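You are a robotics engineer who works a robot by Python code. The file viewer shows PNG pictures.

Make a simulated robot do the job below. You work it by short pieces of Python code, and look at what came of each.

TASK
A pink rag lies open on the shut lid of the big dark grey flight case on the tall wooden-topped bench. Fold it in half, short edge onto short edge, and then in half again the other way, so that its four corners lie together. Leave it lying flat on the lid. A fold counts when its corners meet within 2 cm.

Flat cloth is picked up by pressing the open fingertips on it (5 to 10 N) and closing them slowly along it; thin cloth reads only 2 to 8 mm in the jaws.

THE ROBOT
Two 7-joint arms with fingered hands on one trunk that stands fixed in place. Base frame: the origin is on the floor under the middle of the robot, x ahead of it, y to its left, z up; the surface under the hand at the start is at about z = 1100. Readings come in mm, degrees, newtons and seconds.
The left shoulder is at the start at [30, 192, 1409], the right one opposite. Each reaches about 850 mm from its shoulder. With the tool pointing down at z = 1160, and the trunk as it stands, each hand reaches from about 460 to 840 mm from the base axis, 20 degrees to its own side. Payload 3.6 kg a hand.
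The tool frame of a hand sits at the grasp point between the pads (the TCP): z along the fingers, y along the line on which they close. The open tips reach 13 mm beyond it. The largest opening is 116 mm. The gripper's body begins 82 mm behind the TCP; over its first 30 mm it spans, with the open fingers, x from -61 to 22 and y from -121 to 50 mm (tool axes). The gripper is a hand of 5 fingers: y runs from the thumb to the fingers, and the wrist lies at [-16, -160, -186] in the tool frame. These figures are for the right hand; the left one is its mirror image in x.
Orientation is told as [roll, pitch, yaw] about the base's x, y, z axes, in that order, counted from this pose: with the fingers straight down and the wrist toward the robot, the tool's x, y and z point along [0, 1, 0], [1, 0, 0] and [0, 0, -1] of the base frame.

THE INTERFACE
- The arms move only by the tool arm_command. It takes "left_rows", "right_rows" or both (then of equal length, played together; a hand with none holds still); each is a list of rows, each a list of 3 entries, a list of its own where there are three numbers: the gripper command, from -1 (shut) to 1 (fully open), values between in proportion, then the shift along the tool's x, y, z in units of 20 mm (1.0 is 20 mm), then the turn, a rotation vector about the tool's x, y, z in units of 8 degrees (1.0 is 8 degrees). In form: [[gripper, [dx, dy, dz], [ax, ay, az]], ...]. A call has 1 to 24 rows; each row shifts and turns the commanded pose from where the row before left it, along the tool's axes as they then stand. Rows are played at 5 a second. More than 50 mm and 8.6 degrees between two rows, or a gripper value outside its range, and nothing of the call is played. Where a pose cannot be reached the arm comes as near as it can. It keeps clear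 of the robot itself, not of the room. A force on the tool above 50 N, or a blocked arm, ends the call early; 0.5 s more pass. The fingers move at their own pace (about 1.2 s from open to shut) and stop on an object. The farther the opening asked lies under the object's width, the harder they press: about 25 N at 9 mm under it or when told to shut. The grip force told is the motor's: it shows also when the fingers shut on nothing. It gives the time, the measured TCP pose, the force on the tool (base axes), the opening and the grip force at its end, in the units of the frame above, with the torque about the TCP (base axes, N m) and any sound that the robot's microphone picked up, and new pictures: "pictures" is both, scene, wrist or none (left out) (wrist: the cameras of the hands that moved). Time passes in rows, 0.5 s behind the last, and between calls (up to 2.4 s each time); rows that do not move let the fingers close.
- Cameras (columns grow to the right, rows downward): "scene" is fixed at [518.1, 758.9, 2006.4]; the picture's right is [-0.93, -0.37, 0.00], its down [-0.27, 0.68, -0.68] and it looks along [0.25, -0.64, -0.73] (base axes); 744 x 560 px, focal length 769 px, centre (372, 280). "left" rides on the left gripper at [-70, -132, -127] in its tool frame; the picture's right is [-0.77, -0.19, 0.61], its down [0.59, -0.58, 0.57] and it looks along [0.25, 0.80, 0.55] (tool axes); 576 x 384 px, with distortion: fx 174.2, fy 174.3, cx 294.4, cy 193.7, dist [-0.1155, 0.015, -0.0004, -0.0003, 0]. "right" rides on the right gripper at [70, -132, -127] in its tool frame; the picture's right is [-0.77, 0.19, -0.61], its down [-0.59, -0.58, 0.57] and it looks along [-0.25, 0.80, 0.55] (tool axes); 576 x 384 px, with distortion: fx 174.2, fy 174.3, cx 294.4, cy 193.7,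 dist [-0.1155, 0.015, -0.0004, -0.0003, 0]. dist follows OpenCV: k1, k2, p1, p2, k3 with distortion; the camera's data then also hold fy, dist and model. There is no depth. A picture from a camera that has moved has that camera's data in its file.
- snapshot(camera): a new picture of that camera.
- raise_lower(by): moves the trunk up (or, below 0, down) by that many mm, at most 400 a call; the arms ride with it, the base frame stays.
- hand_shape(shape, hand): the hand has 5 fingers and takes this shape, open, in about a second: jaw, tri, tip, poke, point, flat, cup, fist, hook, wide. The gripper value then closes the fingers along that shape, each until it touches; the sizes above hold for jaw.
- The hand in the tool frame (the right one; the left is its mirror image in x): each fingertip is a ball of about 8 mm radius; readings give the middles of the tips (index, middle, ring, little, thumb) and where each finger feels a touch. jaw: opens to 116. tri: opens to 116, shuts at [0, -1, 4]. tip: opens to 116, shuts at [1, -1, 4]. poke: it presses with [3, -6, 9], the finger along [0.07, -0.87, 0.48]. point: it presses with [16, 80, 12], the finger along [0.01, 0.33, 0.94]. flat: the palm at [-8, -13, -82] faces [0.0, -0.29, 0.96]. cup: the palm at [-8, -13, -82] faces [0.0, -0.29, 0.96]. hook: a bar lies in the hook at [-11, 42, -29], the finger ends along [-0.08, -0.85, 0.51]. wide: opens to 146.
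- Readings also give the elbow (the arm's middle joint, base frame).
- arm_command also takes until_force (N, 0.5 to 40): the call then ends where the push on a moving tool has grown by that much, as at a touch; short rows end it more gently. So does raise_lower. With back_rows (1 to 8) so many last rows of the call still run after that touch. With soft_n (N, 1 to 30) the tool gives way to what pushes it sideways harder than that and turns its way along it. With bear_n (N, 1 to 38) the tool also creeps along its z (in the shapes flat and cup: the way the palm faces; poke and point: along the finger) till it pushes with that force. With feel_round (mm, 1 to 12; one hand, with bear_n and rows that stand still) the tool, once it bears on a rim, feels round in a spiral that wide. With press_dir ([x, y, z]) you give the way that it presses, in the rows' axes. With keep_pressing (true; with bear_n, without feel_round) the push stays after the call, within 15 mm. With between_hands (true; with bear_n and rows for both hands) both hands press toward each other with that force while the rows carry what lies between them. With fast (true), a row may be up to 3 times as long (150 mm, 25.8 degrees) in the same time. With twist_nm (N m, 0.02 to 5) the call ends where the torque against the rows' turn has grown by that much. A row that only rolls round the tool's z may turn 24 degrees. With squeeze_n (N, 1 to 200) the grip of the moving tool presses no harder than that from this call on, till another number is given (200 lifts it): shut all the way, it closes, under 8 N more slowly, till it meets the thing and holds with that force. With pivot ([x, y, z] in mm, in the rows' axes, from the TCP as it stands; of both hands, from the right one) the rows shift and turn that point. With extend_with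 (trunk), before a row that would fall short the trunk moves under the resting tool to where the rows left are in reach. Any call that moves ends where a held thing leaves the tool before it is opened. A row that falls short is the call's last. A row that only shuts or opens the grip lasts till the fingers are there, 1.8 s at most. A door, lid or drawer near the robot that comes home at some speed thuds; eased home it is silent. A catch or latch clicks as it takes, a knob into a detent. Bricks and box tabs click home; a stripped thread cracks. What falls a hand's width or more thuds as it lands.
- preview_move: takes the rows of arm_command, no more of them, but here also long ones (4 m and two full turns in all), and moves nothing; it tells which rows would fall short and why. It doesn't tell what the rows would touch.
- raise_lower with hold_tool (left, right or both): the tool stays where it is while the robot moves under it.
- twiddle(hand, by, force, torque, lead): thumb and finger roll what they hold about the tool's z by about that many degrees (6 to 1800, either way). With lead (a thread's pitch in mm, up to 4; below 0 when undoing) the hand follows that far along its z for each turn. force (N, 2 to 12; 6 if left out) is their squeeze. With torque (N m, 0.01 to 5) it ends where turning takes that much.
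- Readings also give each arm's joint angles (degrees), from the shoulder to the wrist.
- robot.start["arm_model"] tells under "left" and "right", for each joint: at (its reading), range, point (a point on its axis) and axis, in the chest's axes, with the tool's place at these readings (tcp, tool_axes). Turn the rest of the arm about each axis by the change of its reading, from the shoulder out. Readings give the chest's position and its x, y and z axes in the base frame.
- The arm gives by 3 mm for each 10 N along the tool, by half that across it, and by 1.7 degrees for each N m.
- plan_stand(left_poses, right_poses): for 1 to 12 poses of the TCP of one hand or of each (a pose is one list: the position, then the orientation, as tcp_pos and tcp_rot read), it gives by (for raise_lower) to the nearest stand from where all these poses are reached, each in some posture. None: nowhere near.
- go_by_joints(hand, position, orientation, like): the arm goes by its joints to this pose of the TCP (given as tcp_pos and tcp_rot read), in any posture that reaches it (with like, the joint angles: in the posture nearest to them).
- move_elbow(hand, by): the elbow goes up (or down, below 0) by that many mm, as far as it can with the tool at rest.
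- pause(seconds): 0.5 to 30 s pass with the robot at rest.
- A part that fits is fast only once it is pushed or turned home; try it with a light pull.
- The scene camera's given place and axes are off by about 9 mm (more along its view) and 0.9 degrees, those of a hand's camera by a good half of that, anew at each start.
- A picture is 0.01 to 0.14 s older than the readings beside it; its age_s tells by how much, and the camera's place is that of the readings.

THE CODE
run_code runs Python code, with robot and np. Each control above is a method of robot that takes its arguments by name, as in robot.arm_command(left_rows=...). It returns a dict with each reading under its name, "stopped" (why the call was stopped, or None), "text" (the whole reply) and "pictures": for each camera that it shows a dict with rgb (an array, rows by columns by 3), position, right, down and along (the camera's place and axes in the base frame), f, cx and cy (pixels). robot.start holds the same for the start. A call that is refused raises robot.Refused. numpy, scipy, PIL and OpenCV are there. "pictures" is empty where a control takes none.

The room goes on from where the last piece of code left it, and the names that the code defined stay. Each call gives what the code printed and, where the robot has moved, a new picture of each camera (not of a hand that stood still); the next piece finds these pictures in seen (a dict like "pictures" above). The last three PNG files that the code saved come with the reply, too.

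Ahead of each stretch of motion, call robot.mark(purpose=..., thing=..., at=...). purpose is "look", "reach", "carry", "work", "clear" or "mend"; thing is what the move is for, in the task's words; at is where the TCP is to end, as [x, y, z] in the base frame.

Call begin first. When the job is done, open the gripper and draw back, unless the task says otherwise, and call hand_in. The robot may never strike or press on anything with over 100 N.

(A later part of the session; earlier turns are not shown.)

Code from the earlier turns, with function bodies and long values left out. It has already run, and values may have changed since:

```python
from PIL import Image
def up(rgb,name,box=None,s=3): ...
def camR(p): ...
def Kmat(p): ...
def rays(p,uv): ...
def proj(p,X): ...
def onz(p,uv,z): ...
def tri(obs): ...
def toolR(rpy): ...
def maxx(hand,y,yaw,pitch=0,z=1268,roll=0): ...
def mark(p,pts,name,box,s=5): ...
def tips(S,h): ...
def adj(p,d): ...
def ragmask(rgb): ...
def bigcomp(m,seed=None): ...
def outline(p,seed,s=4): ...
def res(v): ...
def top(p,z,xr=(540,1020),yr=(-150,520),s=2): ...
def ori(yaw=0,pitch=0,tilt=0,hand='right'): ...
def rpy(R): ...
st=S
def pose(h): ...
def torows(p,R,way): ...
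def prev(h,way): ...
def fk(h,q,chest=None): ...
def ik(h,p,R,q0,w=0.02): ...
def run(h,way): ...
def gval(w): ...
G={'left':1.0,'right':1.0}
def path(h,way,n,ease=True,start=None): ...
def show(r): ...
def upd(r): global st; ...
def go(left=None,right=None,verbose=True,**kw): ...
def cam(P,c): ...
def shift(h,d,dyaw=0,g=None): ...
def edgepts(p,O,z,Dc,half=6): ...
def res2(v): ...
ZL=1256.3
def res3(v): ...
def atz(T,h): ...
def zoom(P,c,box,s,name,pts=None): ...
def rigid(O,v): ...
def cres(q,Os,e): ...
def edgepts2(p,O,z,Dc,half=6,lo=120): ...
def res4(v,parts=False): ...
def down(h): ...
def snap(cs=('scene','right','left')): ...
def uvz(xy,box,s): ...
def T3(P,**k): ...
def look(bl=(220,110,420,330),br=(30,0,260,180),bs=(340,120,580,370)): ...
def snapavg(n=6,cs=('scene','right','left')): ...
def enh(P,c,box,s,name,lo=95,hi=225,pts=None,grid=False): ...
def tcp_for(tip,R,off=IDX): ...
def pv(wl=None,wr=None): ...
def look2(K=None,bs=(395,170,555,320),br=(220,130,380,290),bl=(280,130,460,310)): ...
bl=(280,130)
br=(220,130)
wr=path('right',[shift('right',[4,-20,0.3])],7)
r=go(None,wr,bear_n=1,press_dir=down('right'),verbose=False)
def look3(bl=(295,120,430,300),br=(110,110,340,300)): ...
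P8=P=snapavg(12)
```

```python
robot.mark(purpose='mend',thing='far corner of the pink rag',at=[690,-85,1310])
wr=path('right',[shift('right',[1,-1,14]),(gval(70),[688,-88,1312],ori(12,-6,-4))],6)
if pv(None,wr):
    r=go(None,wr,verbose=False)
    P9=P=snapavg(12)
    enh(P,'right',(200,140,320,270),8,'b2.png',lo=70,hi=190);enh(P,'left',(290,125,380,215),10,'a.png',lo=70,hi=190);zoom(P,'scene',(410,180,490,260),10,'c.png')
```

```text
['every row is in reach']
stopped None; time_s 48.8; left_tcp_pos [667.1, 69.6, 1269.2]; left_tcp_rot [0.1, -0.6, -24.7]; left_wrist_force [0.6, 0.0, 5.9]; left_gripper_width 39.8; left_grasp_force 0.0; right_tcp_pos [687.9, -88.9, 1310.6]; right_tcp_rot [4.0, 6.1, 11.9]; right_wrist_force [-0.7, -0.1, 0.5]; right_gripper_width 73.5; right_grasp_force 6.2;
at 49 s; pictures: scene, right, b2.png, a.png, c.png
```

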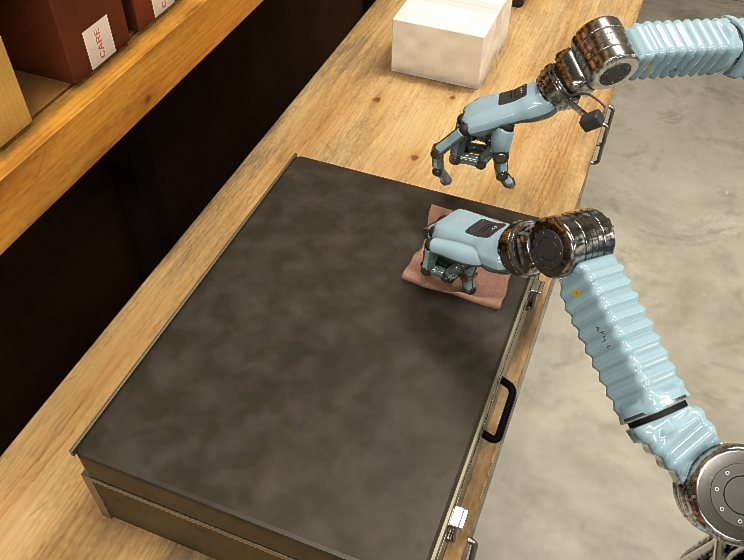

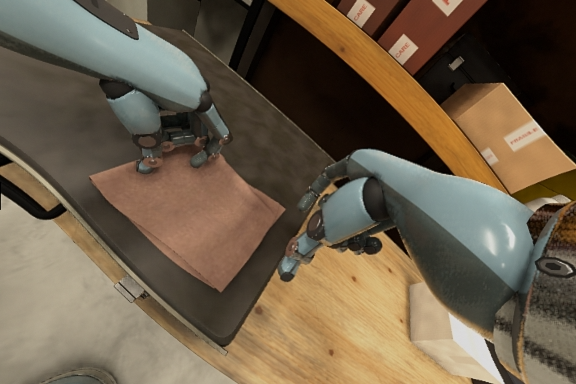

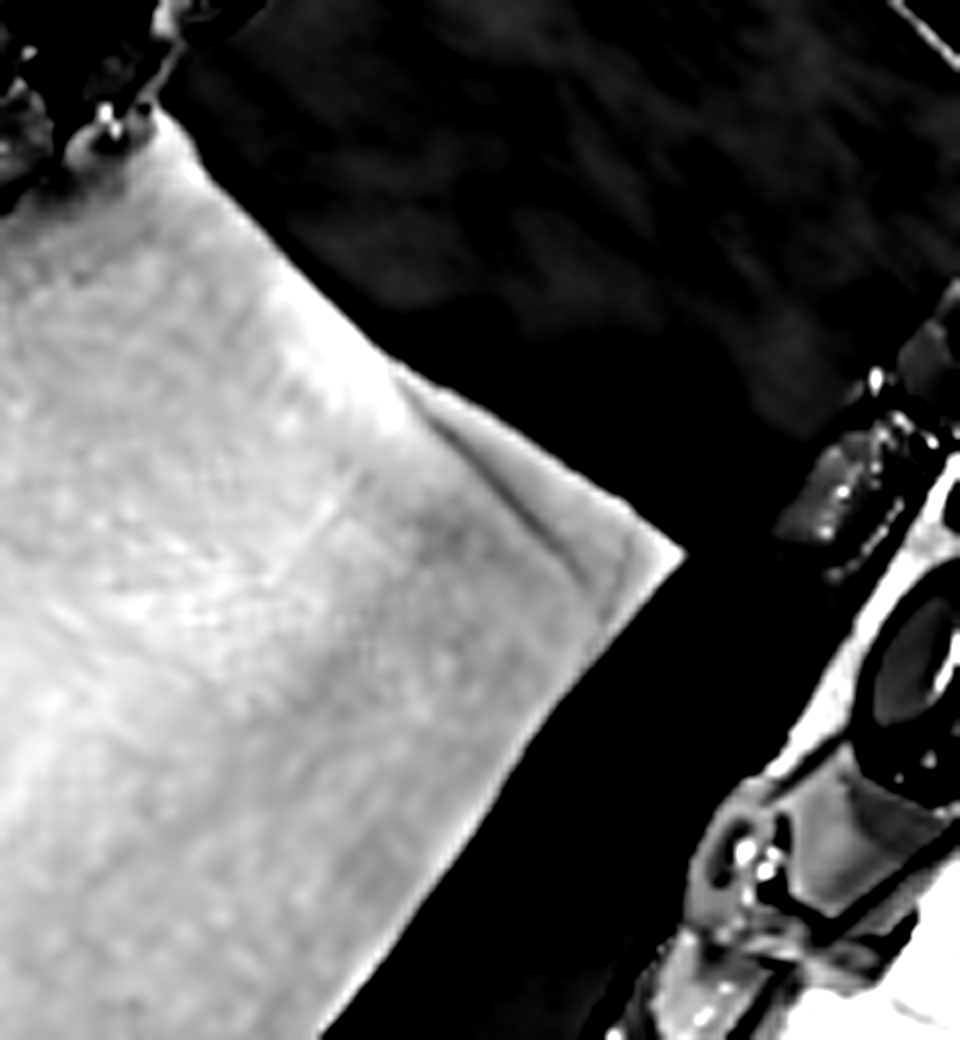

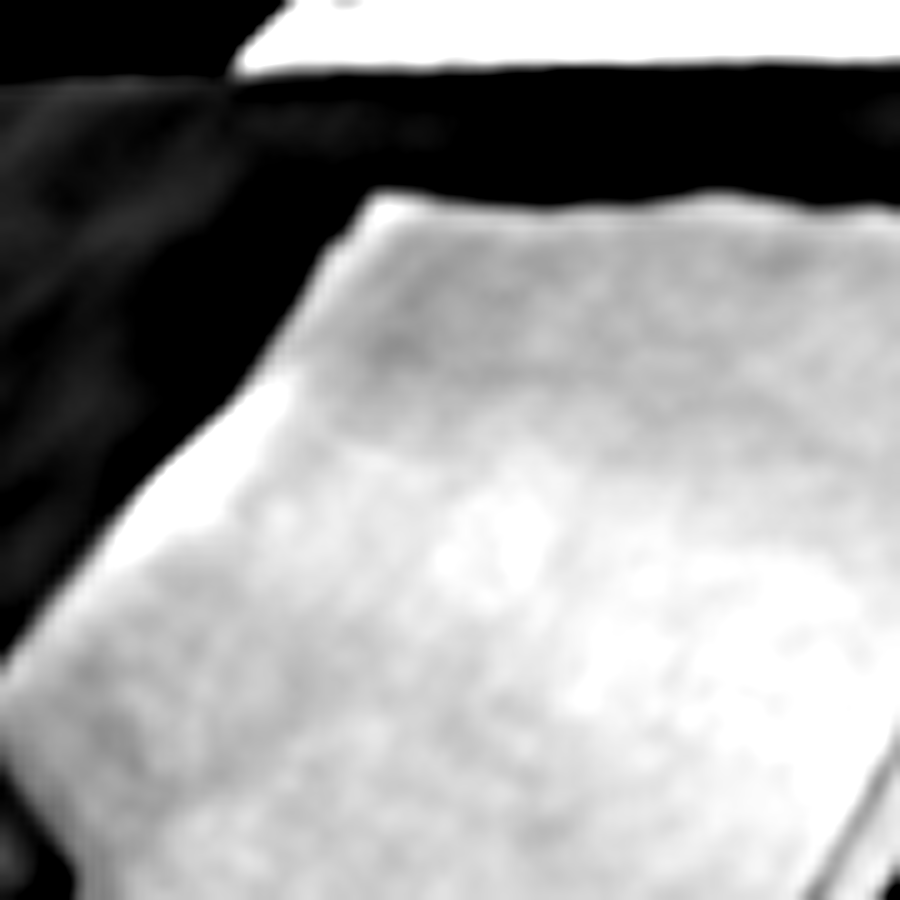

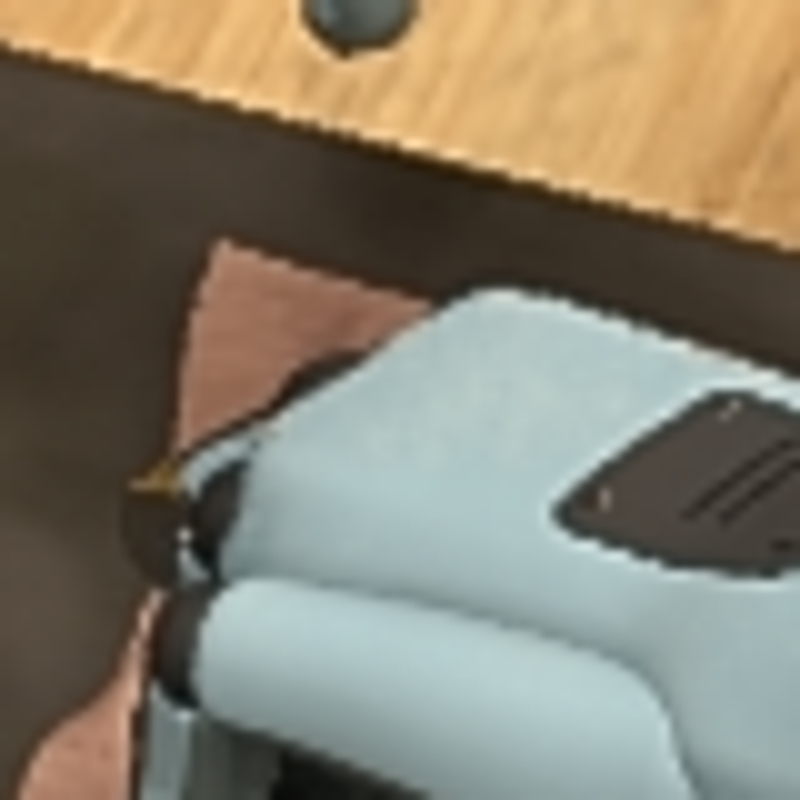

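```python
b=(200,140)
print('upper far',onz(cam(P,'right'),uvz((628,502),b,8),ZL+2),'lower far',onz(cam(P,'right'),uvz((686,553),b,8),ZL))
print('left cam',onz(cam(P,'left'),[uvz((322,255),(290,125),10),uvz((375,190),(290,125),10)],ZL+1))
for xy in [(590,585),(500,480),(400,372),(300,272),(205,170),(160,110)]:
    print('R',xy,[onz(cam(P,'right'),uvz(xy,b,8),z)[0] for z in [1258,1265,1272]])
for xy in [(245,385),(150,480),(75,590),(0,670)]:
    print('L',xy,[onz(cam(P,'left'),uvz(xy,(290,125),10),z)[0] for z in [1258,1265,1272]])
Image.fromarray(np.hstack([top(cam(P,c),ZL+2,(560,790),(-110,140),3) for c in ['right','left']])).save('t.png')
zoom(P,'scene',(395,190,535,320),8,'c.png');enh(P,'right',(80,130,300,300),6,'b.png',lo=70,hi=190)
```

```text
upper far [[ 744.2  -54.6 1258.3]] lower far [[ 746.3  -69.2 1256.3]]
left cam [[ 748.5  -55.3 1257.3]
 [ 748.6  -70.3 1257.3]]
R (590, 585) [array([ 723.5,  -59.2, 1258. ]), array([ 717.6,  -59. , 1265. ]), array([ 711.8,  -58.7, 1272. ])]
R (500, 480) [array([ 727.6,  -35. , 1258. ]), array([ 721.6,  -35.6, 1265. ]), array([ 715.6,  -36.2, 1272. ])]
R (400, 372) [array([ 730.6,   -8.7, 1258. ]), array([ 724.5,  -10.3, 1265. ]), array([ 718.3,  -11.9, 1272. ])]
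R (300, 272) [array([ 732.1,   16.9, 1258. ]), array([ 725.9,   14.4, 1265. ]), array([ 719.8,   11.9, 1272. ])]
R (205, 170) [array([ 734.7,   43. , 1258. ]), array([ 728.4,   39.5, 1265. ]), array([ 722.2,   36. , 1272. ])]
R (160, 110) [array([ 738.1,   57.8, 1258. ]), array([ 731.7,   53.8, 1265. ]), array([ 725.3,   49.7, 1272. ])]
L (245, 385) [array([ 740.4,  -27.1, 1258. ]), array([ 729.2,  -22.8, 1265. ]), array([ 718.1,  -18.5, 1272. ])]
L (150, 480) [array([ 744.5,   -6.1, 1258. ]), array([ 733.1,   -2.8, 1265. ]), array([ 721.8,    0.4, 1272. ])]
L (75, 590) [array([ 741.1,   15.8, 1258. ]), array([ 729.9,   18. , 1265. ]), array([ 718.7,   20.2, 1272. ])]
L (0, 670) [array([ 743.3,   32.8, 1258. ]), array([ 732. ,   34.2, 1265. ]), array([ 720.7,   35.5, 1272. ])]
at 49 s; pictures: t.png, c.png, b.png
```

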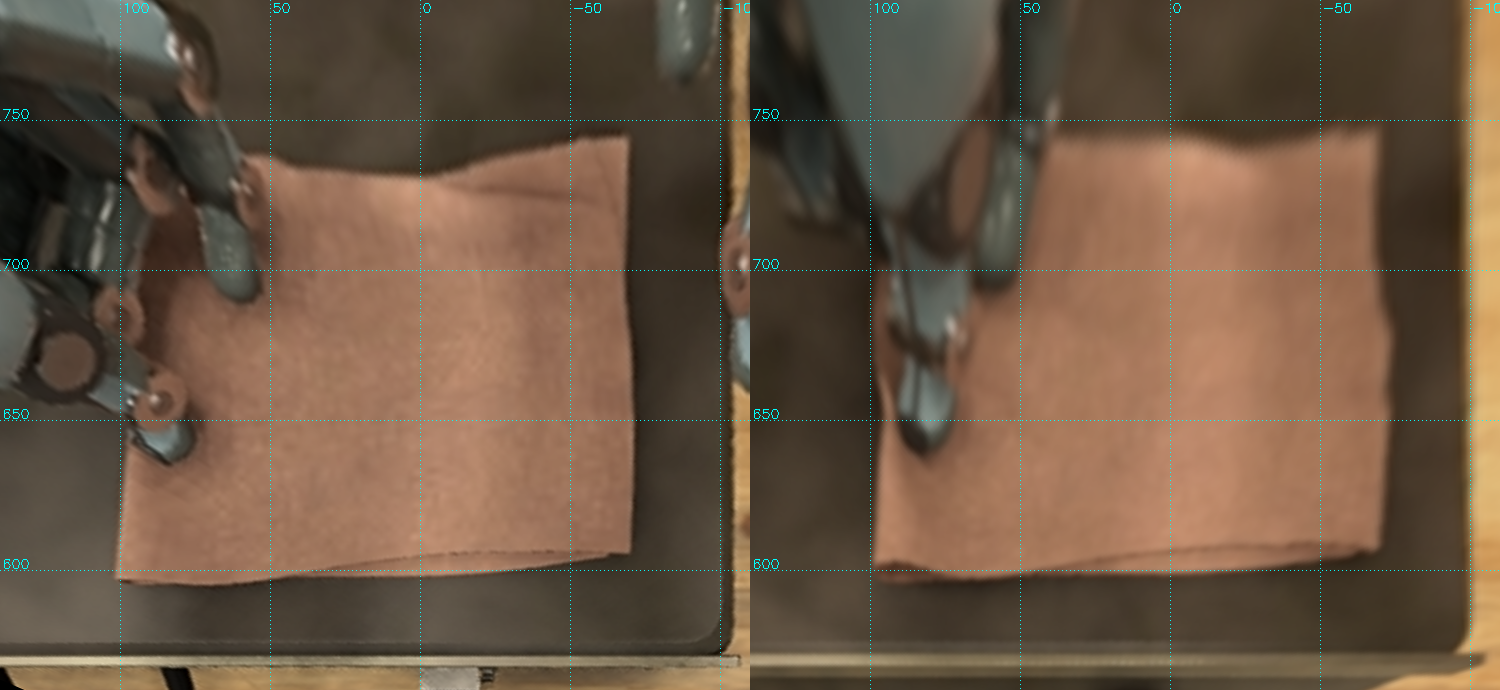

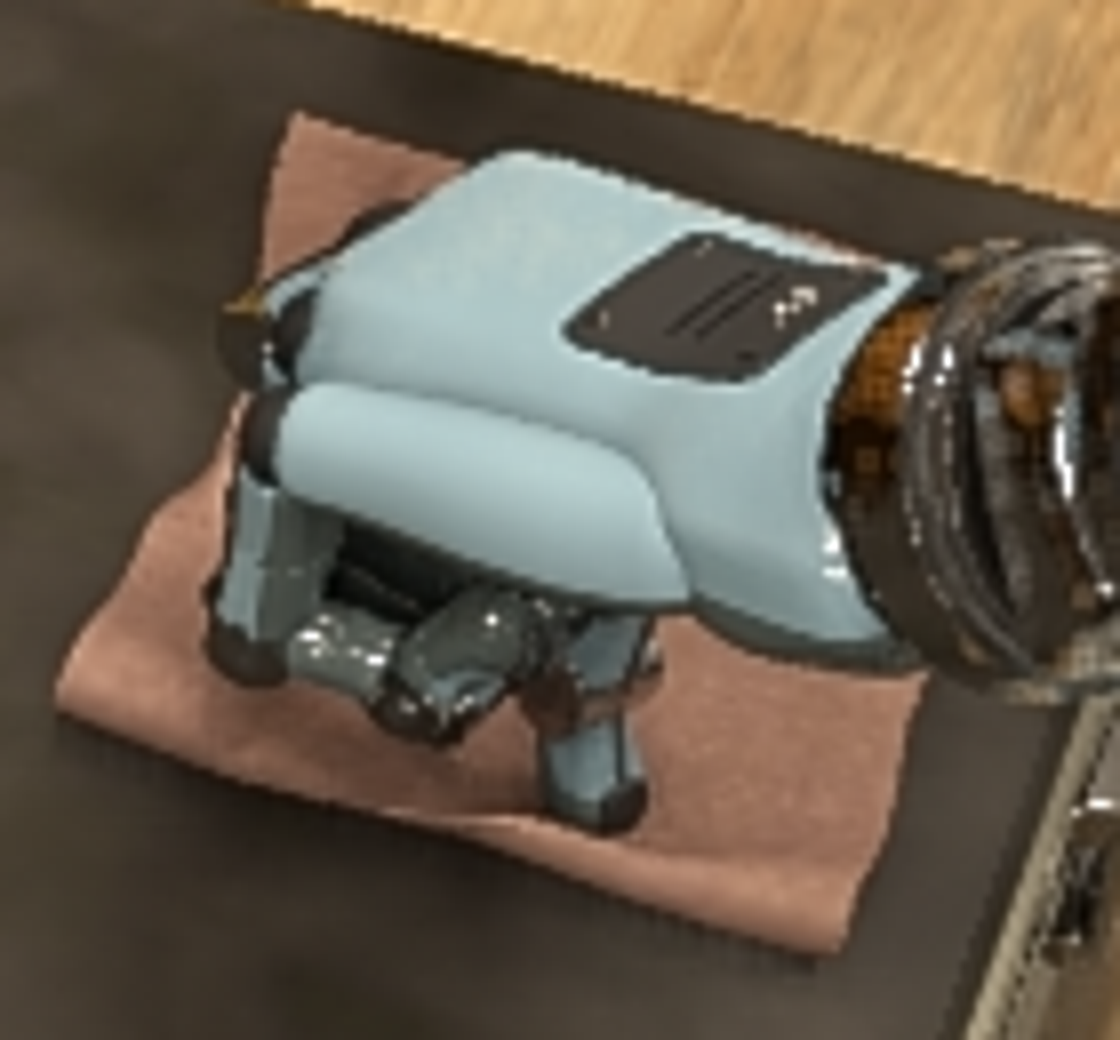

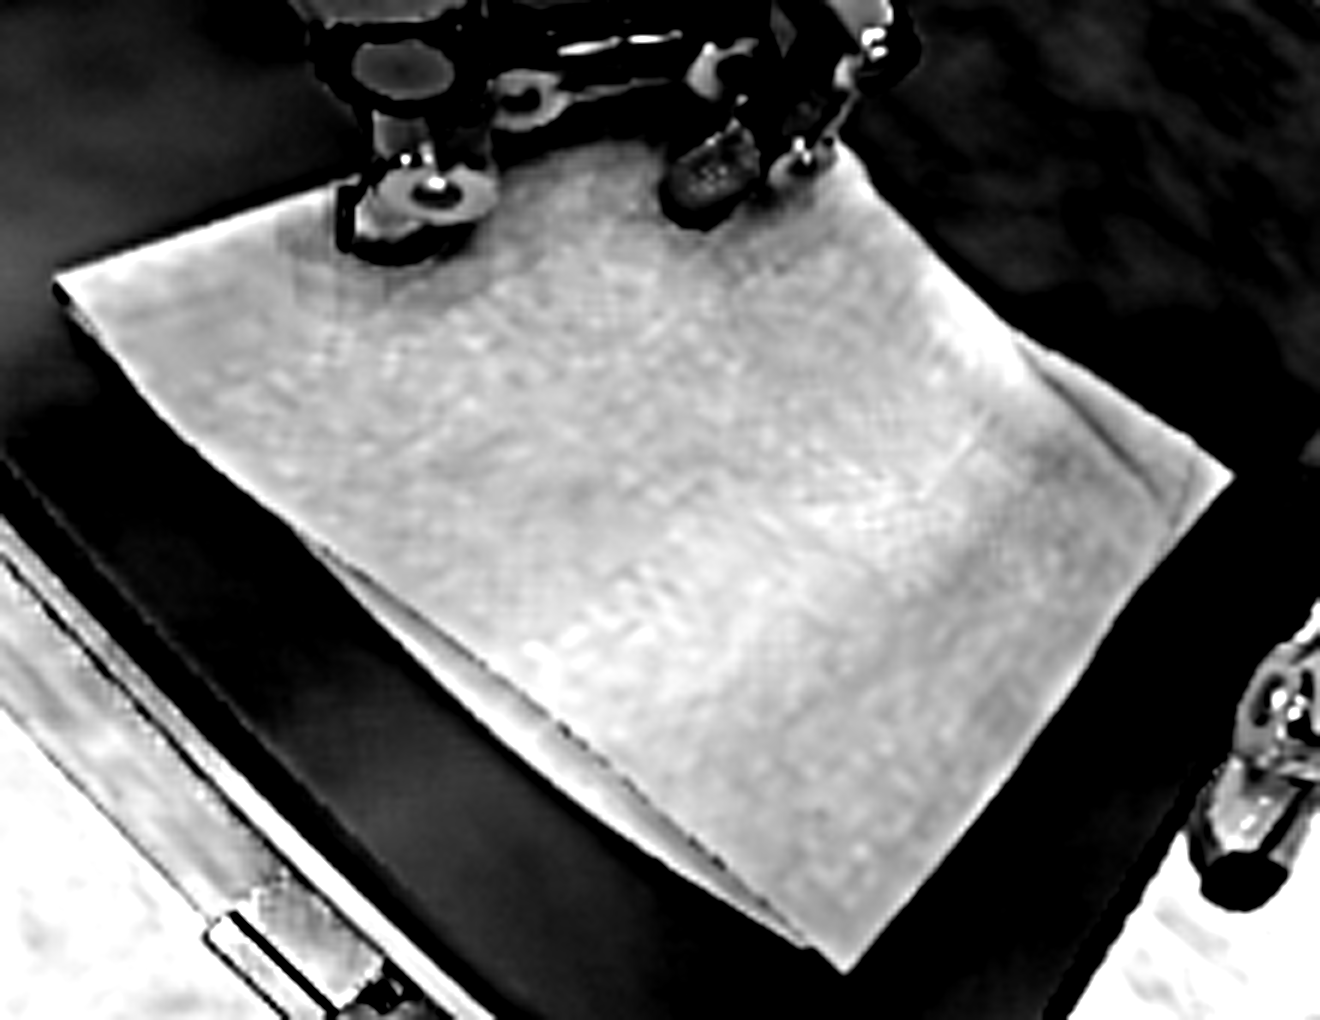

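```python
print(st['time_s'],pose('left')[0],pose('right')[0],st['right_fingertips'],st['right_gripper_width'],G)
RS2=ori(12,-10,-4);ID2=np.array([0,44,4.6])
robot.mark(purpose='mend',thing='far corner of the pink rag',at=tcp_for([735,-42,1265],RS2,ID2).round().tolist())
wr=path('right',[(G['right'],tcp_for([736,-46,1286],RS2,ID2),RS2),(G['right'],tcp_for([735.5,-42,1269],RS2,ID2),RS2)],7)
if pv(None,wr):
    r=go(None,wr,verbose=False);print(tips(st,'right')[[0,4]])
    P=snapavg(5)
    enh(P,'right',(230,140,350,260),8,'b2.png',lo=70,hi=190,pts=[[744,-55,1258],[746,-69,1256],[*tips(st,'right')[0][:2],1258]])
```

```text
48.8 [ 667.1   69.6 1269.2] [ 687.9  -88.9 1310.6] [[-0.2, 43.4, 5.2], [-9.3, -19.7, -41.4], [-25.5, -27.0, -50.9], [-36.8, -29.4, -59.9], [0.2, -47.2, 5.2]] 73.5 {'left': np.float64(-0.2931034482758621), 'right': np.float64(0.2068965517241379)}
['every row is in reach']
stopped None; time_s 50.8; left_tcp_pos [667.1, 69.6, 1269.0]; left_tcp_rot [0.0, -0.5, -24.7]; left_wrist_force [0.6, -0.4, 6.2]; left_gripper_width 41.3; left_grasp_force 0.0; right_tcp_pos [694.1, -50.5, 1280.9]; right_tcp_rot [3.9, 9.7, 12.1]; right_wrist_force [1.4, -0.3, 0.5]; right_gripper_width 72.1; right_grasp_force 0.0; 
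[[ 735.   -41.6 1268.5]
 [ 650.7  -59.9 1283.5]]
at 51 s; pictures: scene, right, b2.png
```

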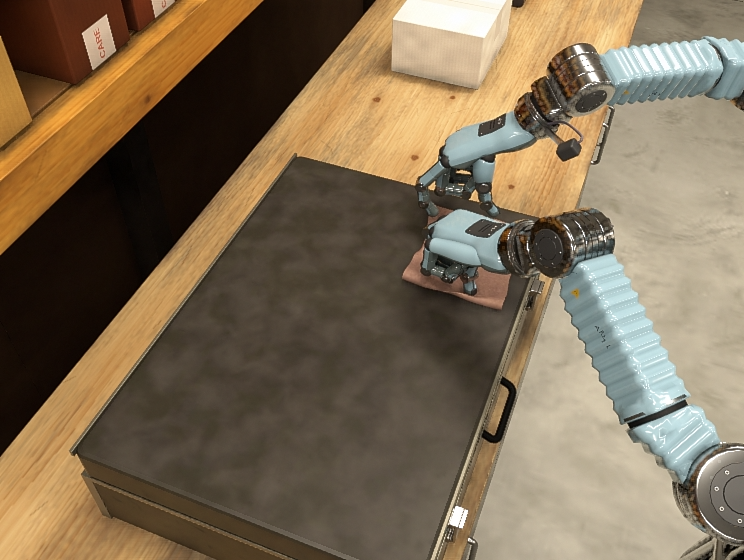

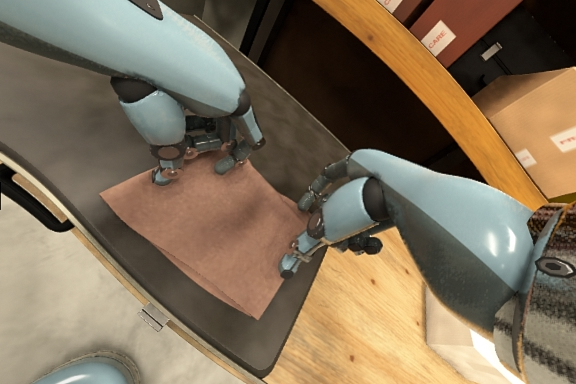

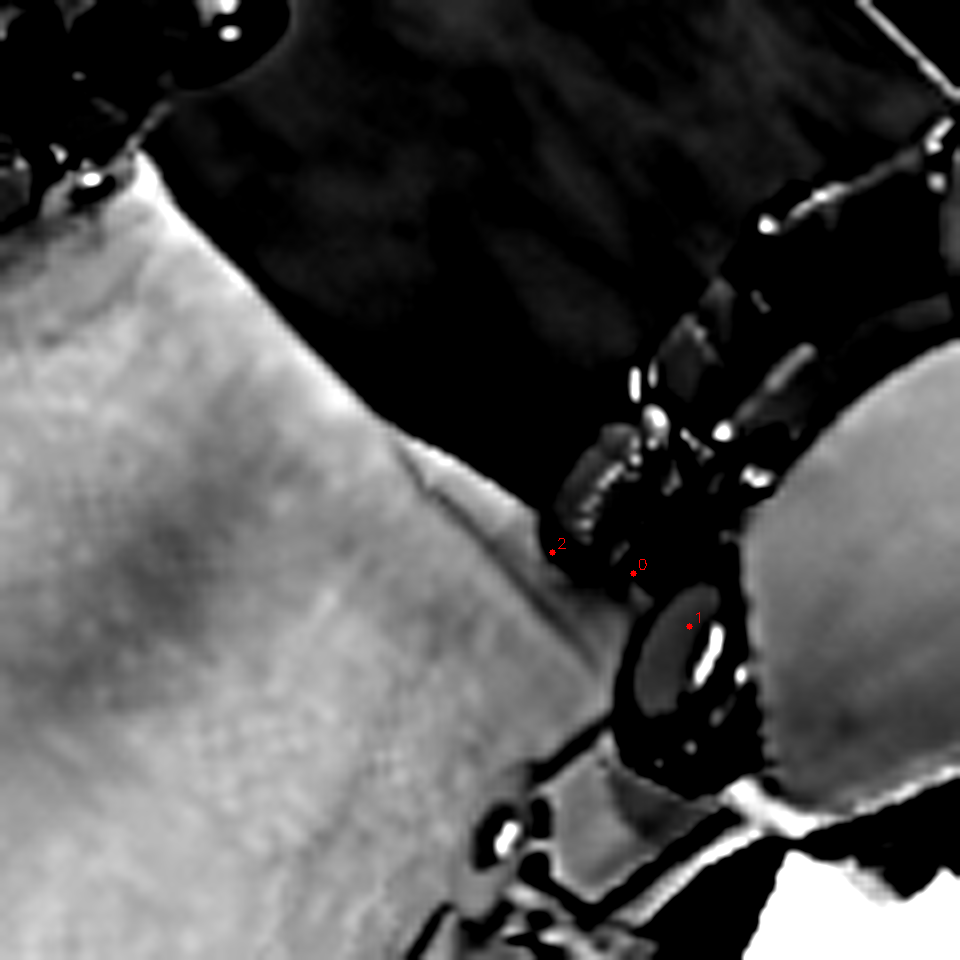

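```python
p,R=pose('right');g=G['right']
p1=p+[-1,0,-2.5]
robot.mark(purpose='mend',thing='far corner of the pink rag',at=(p1+[5,-22,0]).round().tolist())
wr=[(g,p1,R)]*4+path('right',[(g,p1+[5,-22,0],R)],7,start=(p1,R))
r=go(None,wr,bear_n=1,press_dir=down('right'),verbose=False);print(tips(st,'right')[0])
P=look3(br=(90,110,340,320))
```

```text
stopped None; time_s 53.4; left_tcp_pos [668.6, 70.7, 1270.3]; left_tcp_rot [0.0, -0.7, -24.7]; left_wrist_force [0.9, 0.2, 6.7]; left_gripper_width 41.3; left_grasp_force 0.0; right_tcp_pos [698.0, -72.7, 1278.3]; right_tcp_rot [4.1, 9.7, 12.1]; right_wrist_force [-1.2, 1.1, 1.6]; right_gripper_width 70.8; right_grasp_force 0.0; 
[ 737.2  -63.7 1266.1]
at 53 s; pictures: scene, right, a.png, b.png, t.png
```

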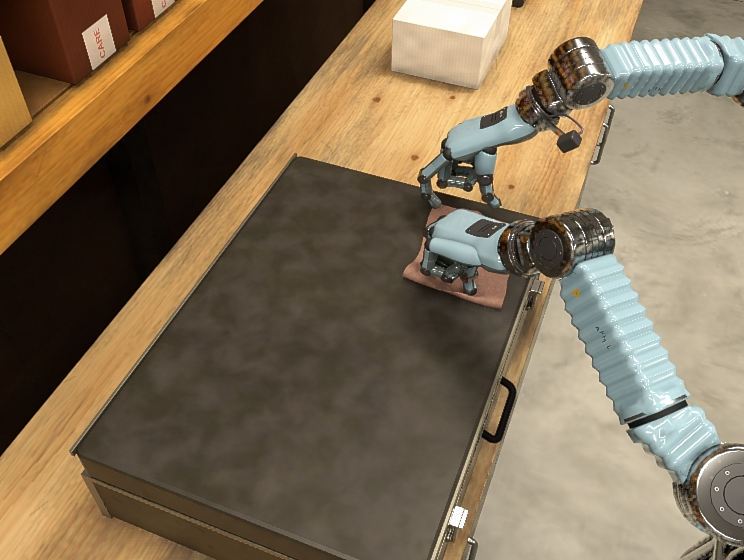

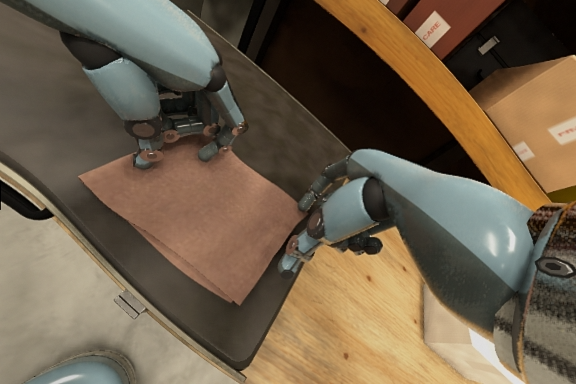

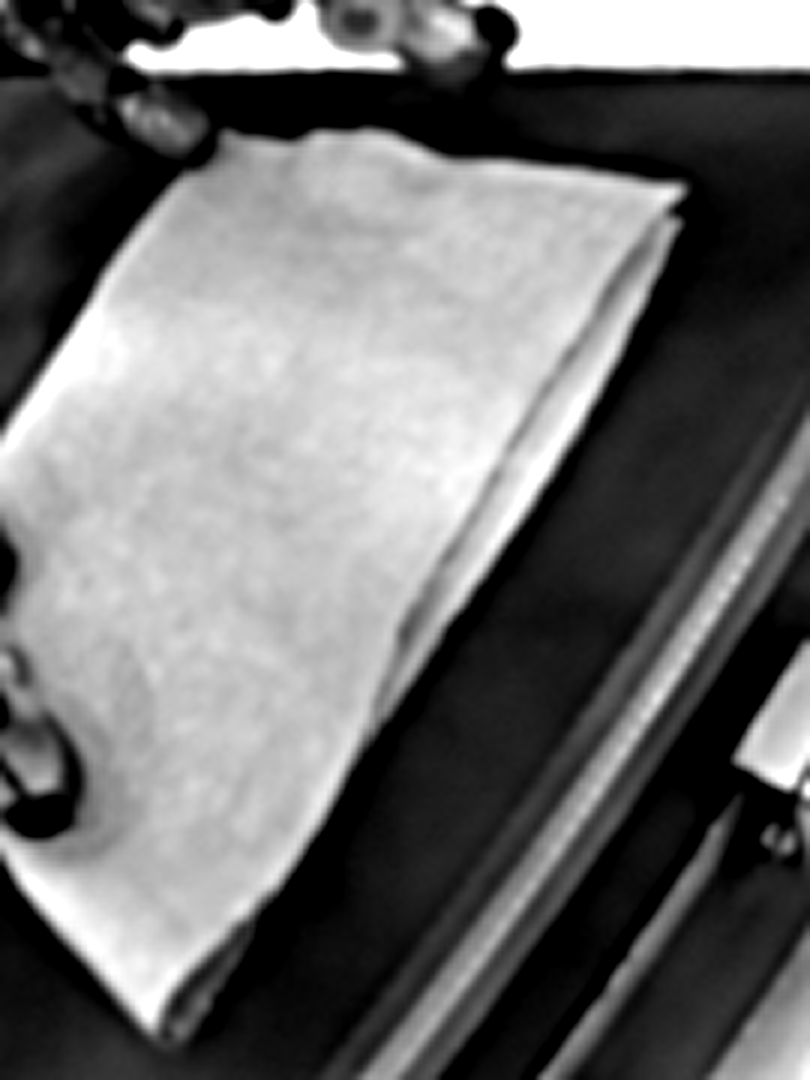

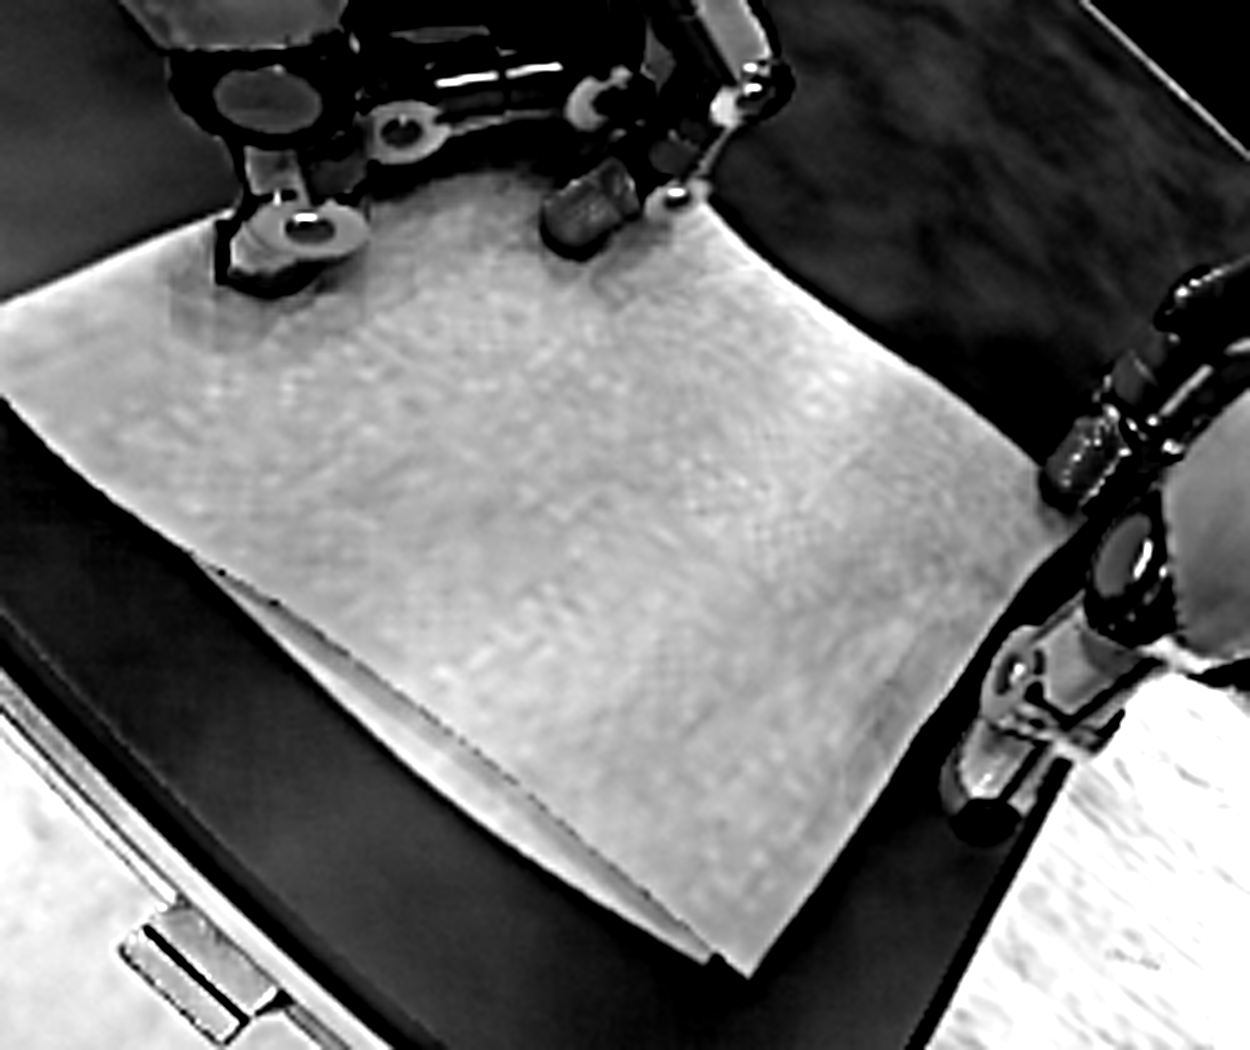

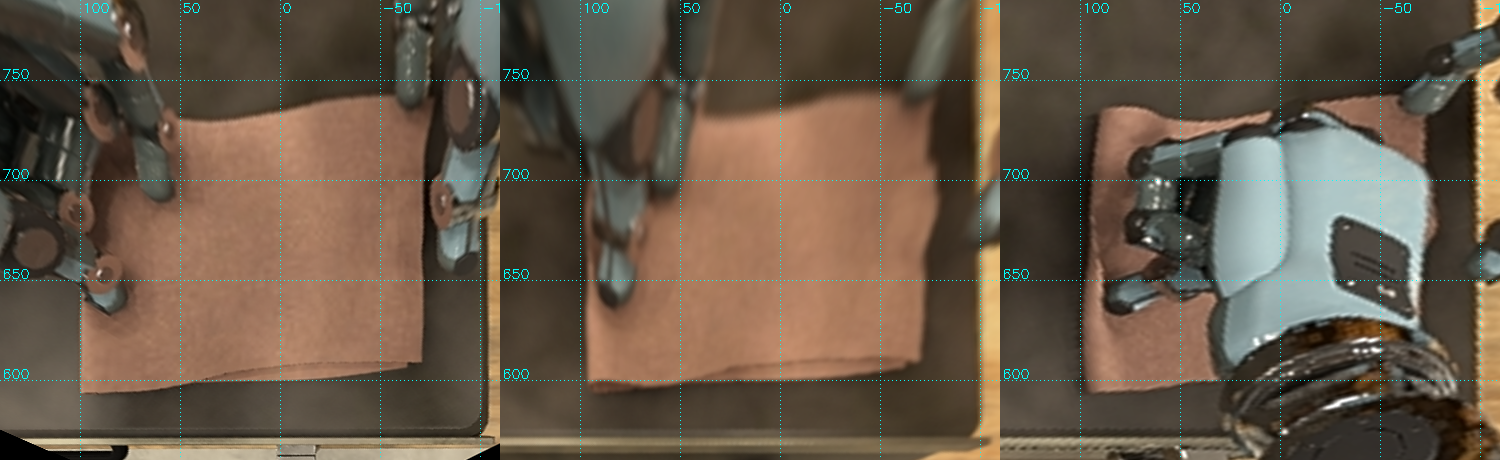

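```python
def O2(h,pitch,yaw=5,tilt=-15): return ori(yaw if h=='right' else -yaw,pitch,tilt,h)
g2=gval(23)
for yaw,tilt in [(5,-15),(8,-12),(12,-8),(0,-20)]:
  for pit in [35,45]:
    W={}
    for h,x,y in [('left',716,70),('right',725,-52)]:
        p,R=pose(h)
        W[h]=[(G[h],p+[0,0,15],R),(g2,[x,y,1292],O2(h,0,yaw,tilt)),(g2,[x,y,1270],O2(h,0,yaw,tilt)),(-1,[x-10,y,1295],O2(h,pit*.2,yaw,tilt)),(-1,[x-45,y,1305],O2(h,pit*.55,yaw,tilt)),(-1,[x-80,y,1295],O2(h,pit*.85,yaw,tilt)),(-1,[x-105,y,1276],O2(h,pit,yaw,tilt)),(0,[x-150,y,1300],O2(h,pit,yaw,tilt))]
    print(yaw,tilt,pit,end=' ');pv(W['left'],W['right'])
```

```text
5 -15 35 ['right hand would fall short: row 6, 7, 8 (row 6: joint 5 at its end (1 is at the shoulder); short by 16.0 mm and 4.0 degrees; another posture of the arm reaches the last pose; with extend_with the robot looks for a place from which the rows are in reach)']
5 -15 45 ['right hand would fall short: row 6, 7, 8 (row 6: joint 5 at its end (1 is at the shoulder); short by 33.0 mm and 12.0 degrees; another posture of the arm reaches the last pose; with extend_with the robot looks for a place from which the rows are in reach)']
8 -12 35 ['right hand would fall short: row 6, 7, 8 (row 6: joint 5 at its end (1 is at the shoulder); short by 12.0 mm and 3.0 degrees; another posture of the arm reaches the last pose; with extend_with the robot looks for a place from which the rows are in reach)']
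8 -12 45 ['right hand would fall short: row 6, 7, 8 (row 6: joint 5 at its end (1 is at the shoulder); short by 31.0 mm and 11.0 degrees; another posture of the arm reaches the last pose; with extend_with the robot looks for a place from which the rows are in reach)']
12 -8 35 ['right hand would fall short: row 6, 7, 8 (row 6: joint 5 at its end (1 is at the shoulder); short by 8.0 mm and 2.0 degrees; another posture of the arm reaches the last pose; with extend_with the robot looks for a place from which the rows are in reach)']
12 -8 45 ['right hand would fall short: row 6, 7, 8 (row 6: joint 5 at its end (1 is at the shoulder); short by 26.0 mm and 10.0 degrees; another posture of the arm reaches the last pose; with extend_with the robot looks for a place from which the rows are in reach)']
0 -20 35 ['right hand would fall short: row 6, 7, 8 (row 6: joint 5 at its end (1 is at the shoulder); short by 21.0 mm and 6.0 degrees; another posture of the arm reaches the last pose; with extend_with the robot looks for a place from which the rows are in reach)']
0 -20 45 ['right hand would fall short: row 6, 7, 8 (row 6: joint 5 at its end (1 is at the shoulder); short by 38.0 mm and 14.0 degrees; another posture of the arm reaches the last pose; with extend_with the robot looks for a place from which the rows are in reach)']
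at 53 s; pictures: scene
```

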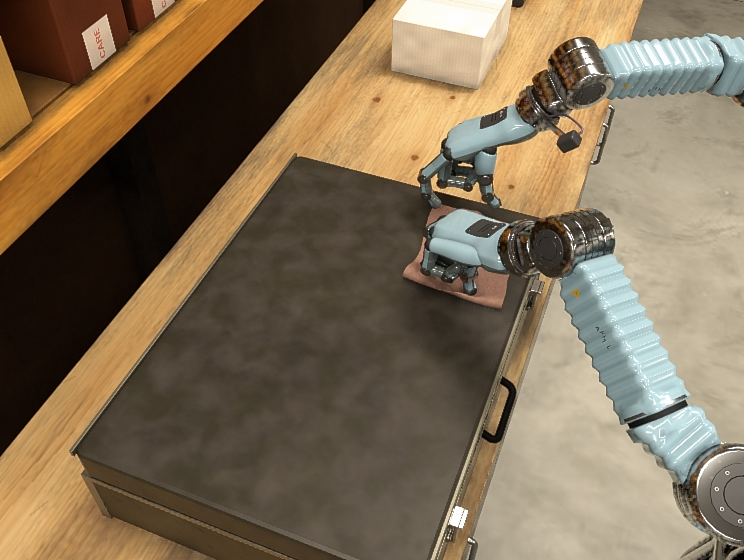

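```python
for yaw,tilt in [(10,-8),(14,-3),(18,0)]:
  for pit in [22,27,32,38]:
    W={}
    for h,x,y in [('left',716,70),('right',725,-52)]:
        p,R=pose(h)
        W[h]=[(G[h],p+[0,0,15],R),(g2,[x,y,1292],O2(h,0,yaw,tilt)),(g2,[x,y,1270],O2(h,0,yaw,tilt)),(-1,[x-10,y,1295],O2(h,pit*.2,yaw,tilt)),(-1,[x-45,y,1305],O2(h,pit*.55,yaw,tilt)),(-1,[x-80,y,1295],O2(h,pit*.85,yaw,tilt)),(-1,[x-105,y,1276],O2(h,pit,yaw,tilt)),(0,[x-125,y,1310],O2(h,pit-8,yaw,tilt))]
    t=robot.preview_move(left_rows=torows(*pose('left'),W['left']),right_rows=torows(*pose('right'),W['right']))['text']
    print(yaw,tilt,pit,[x[:130] for x in t.split('\n') if 'fingertips' not in x])
```

```text
10 -8 22 ['every row is in reach']
10 -8 27 ['right hand would fall short: row 7 (row 7: joint 5 at its end (1 is at the shoulder); short by 18.0 mm and 2.0 degrees; another po']
10 -8 32 ['right hand would fall short: row 6, 7 (row 6: joint 5 at its end (1 is at the shoulder); short by 5.0 mm and 1.0 degrees; another ']
10 -8 38 ['right hand would fall short: row 6, 7, 8 (row 6: joint 5 at its end (1 is at the shoulder); short by 19.0 mm and 5.0 degrees; anot']
14 -3 22 ['every row is in reach']
14 -3 27 ['right hand would fall short: row 7 (row 7: joint 5 at its end (1 is at the shoulder); short by 16.0 mm and 2.0 degrees; another po']
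14 -3 32 ['right hand would fall short: row 6, 7 (row 6: joint 5 at its end (1 is at the shoulder); short by 4.0 mm and 1.0 degrees; another ']
14 -3 38 ['right hand would fall short: row 6, 7, 8 (row 6: joint 5 at its end (1 is at the shoulder); short by 18.0 mm and 5.0 degrees; anot']
18 0 22 ['every row is in reach']
18 0 27 ['every row is in reach']
18 0 32 ['right hand would fall short: row 7 (row 7: joint 5 at its end (1 is at the shoulder); short by 28.0 mm and 4.0 degrees; another po']
18 0 38 ['right hand would fall short: row 6, 7, 8 (row 6: joint 5 at its end (1 is at the shoulder); short by 14.0 mm and 4.0 degrees; anot']
at 53 s; pictures: scene
```

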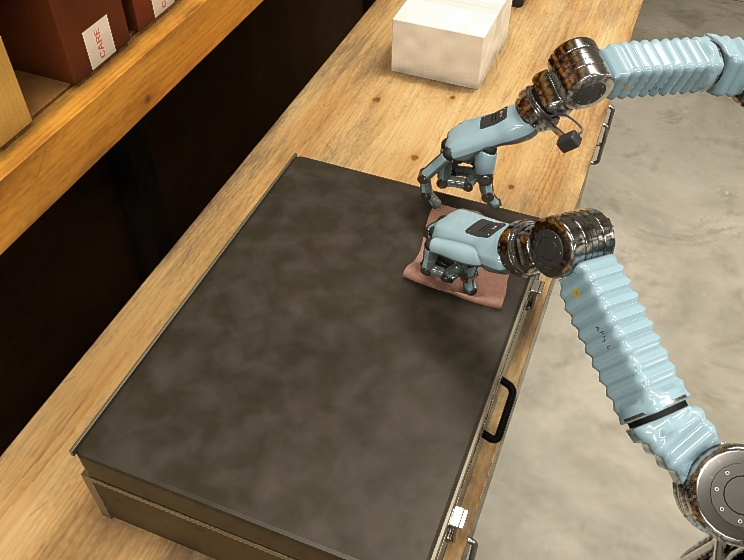

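```python
def O2(h,pitch,yaw=10,tilt=-8): return ori(yaw if h=='right' else -yaw,pitch,tilt,h)
W={}
for h,x,y in [('left',716,70),('right',725,-52)]:
    p,R=pose(h)
    W[h]=path(h,[(G[h],p+[0,0,16],R),(g2,[x-4,y,1300],O2(h,0))],9)
if pv(W['left'],W['right']):
    robot.mark(purpose='reach',thing='far long edge of the pink rag',at=[725,-52,1271])
    r=go(W['left'],W['right'],verbose=False)
    print(tips(st,'left')[[0,4]],tips(st,'right')[[0,4]])
    P10=P=snapavg(8)
    enh(P,'left',(260,120,460,330),5,'a.png',lo=50,hi=200);enh(P,'right',(130,130,330,340),5,'b.png',lo=50,hi=200)
    Image.fromarray(np.hstack([top(cam(P,c),ZL+2,(560,790),(-110,140),2) for c in ['right','left','scene']])).save('t.png')
```

```text
['every row is in reach']
stopped None; time_s 55.8; left_tcp_pos [712.2, 69.1, 1294.0]; left_tcp_rot [-8.1, 1.1, -10.1]; left_wrist_force [0.6, -0.1, -0.5]; left_gripper_width 23.6; left_grasp_force 0.2; right_tcp_pos [719.0, -52.2, 1299.7]; right_tcp_rot [7.8, 0.2, 9.9]; right_wrist_force [0.1, 0.3, -0.7]; right_gripper_width 24.0; right_grasp_force 0.0; 
[[ 732.    65.1 1289.8]
 [ 691.7   71.1 1289.3]] [[ 738.4  -48.4 1296. ]
 [ 699.9  -53.3 1295.5]]
at 56 s; pictures: scene, right, left, a.png, b.png, t.png
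```

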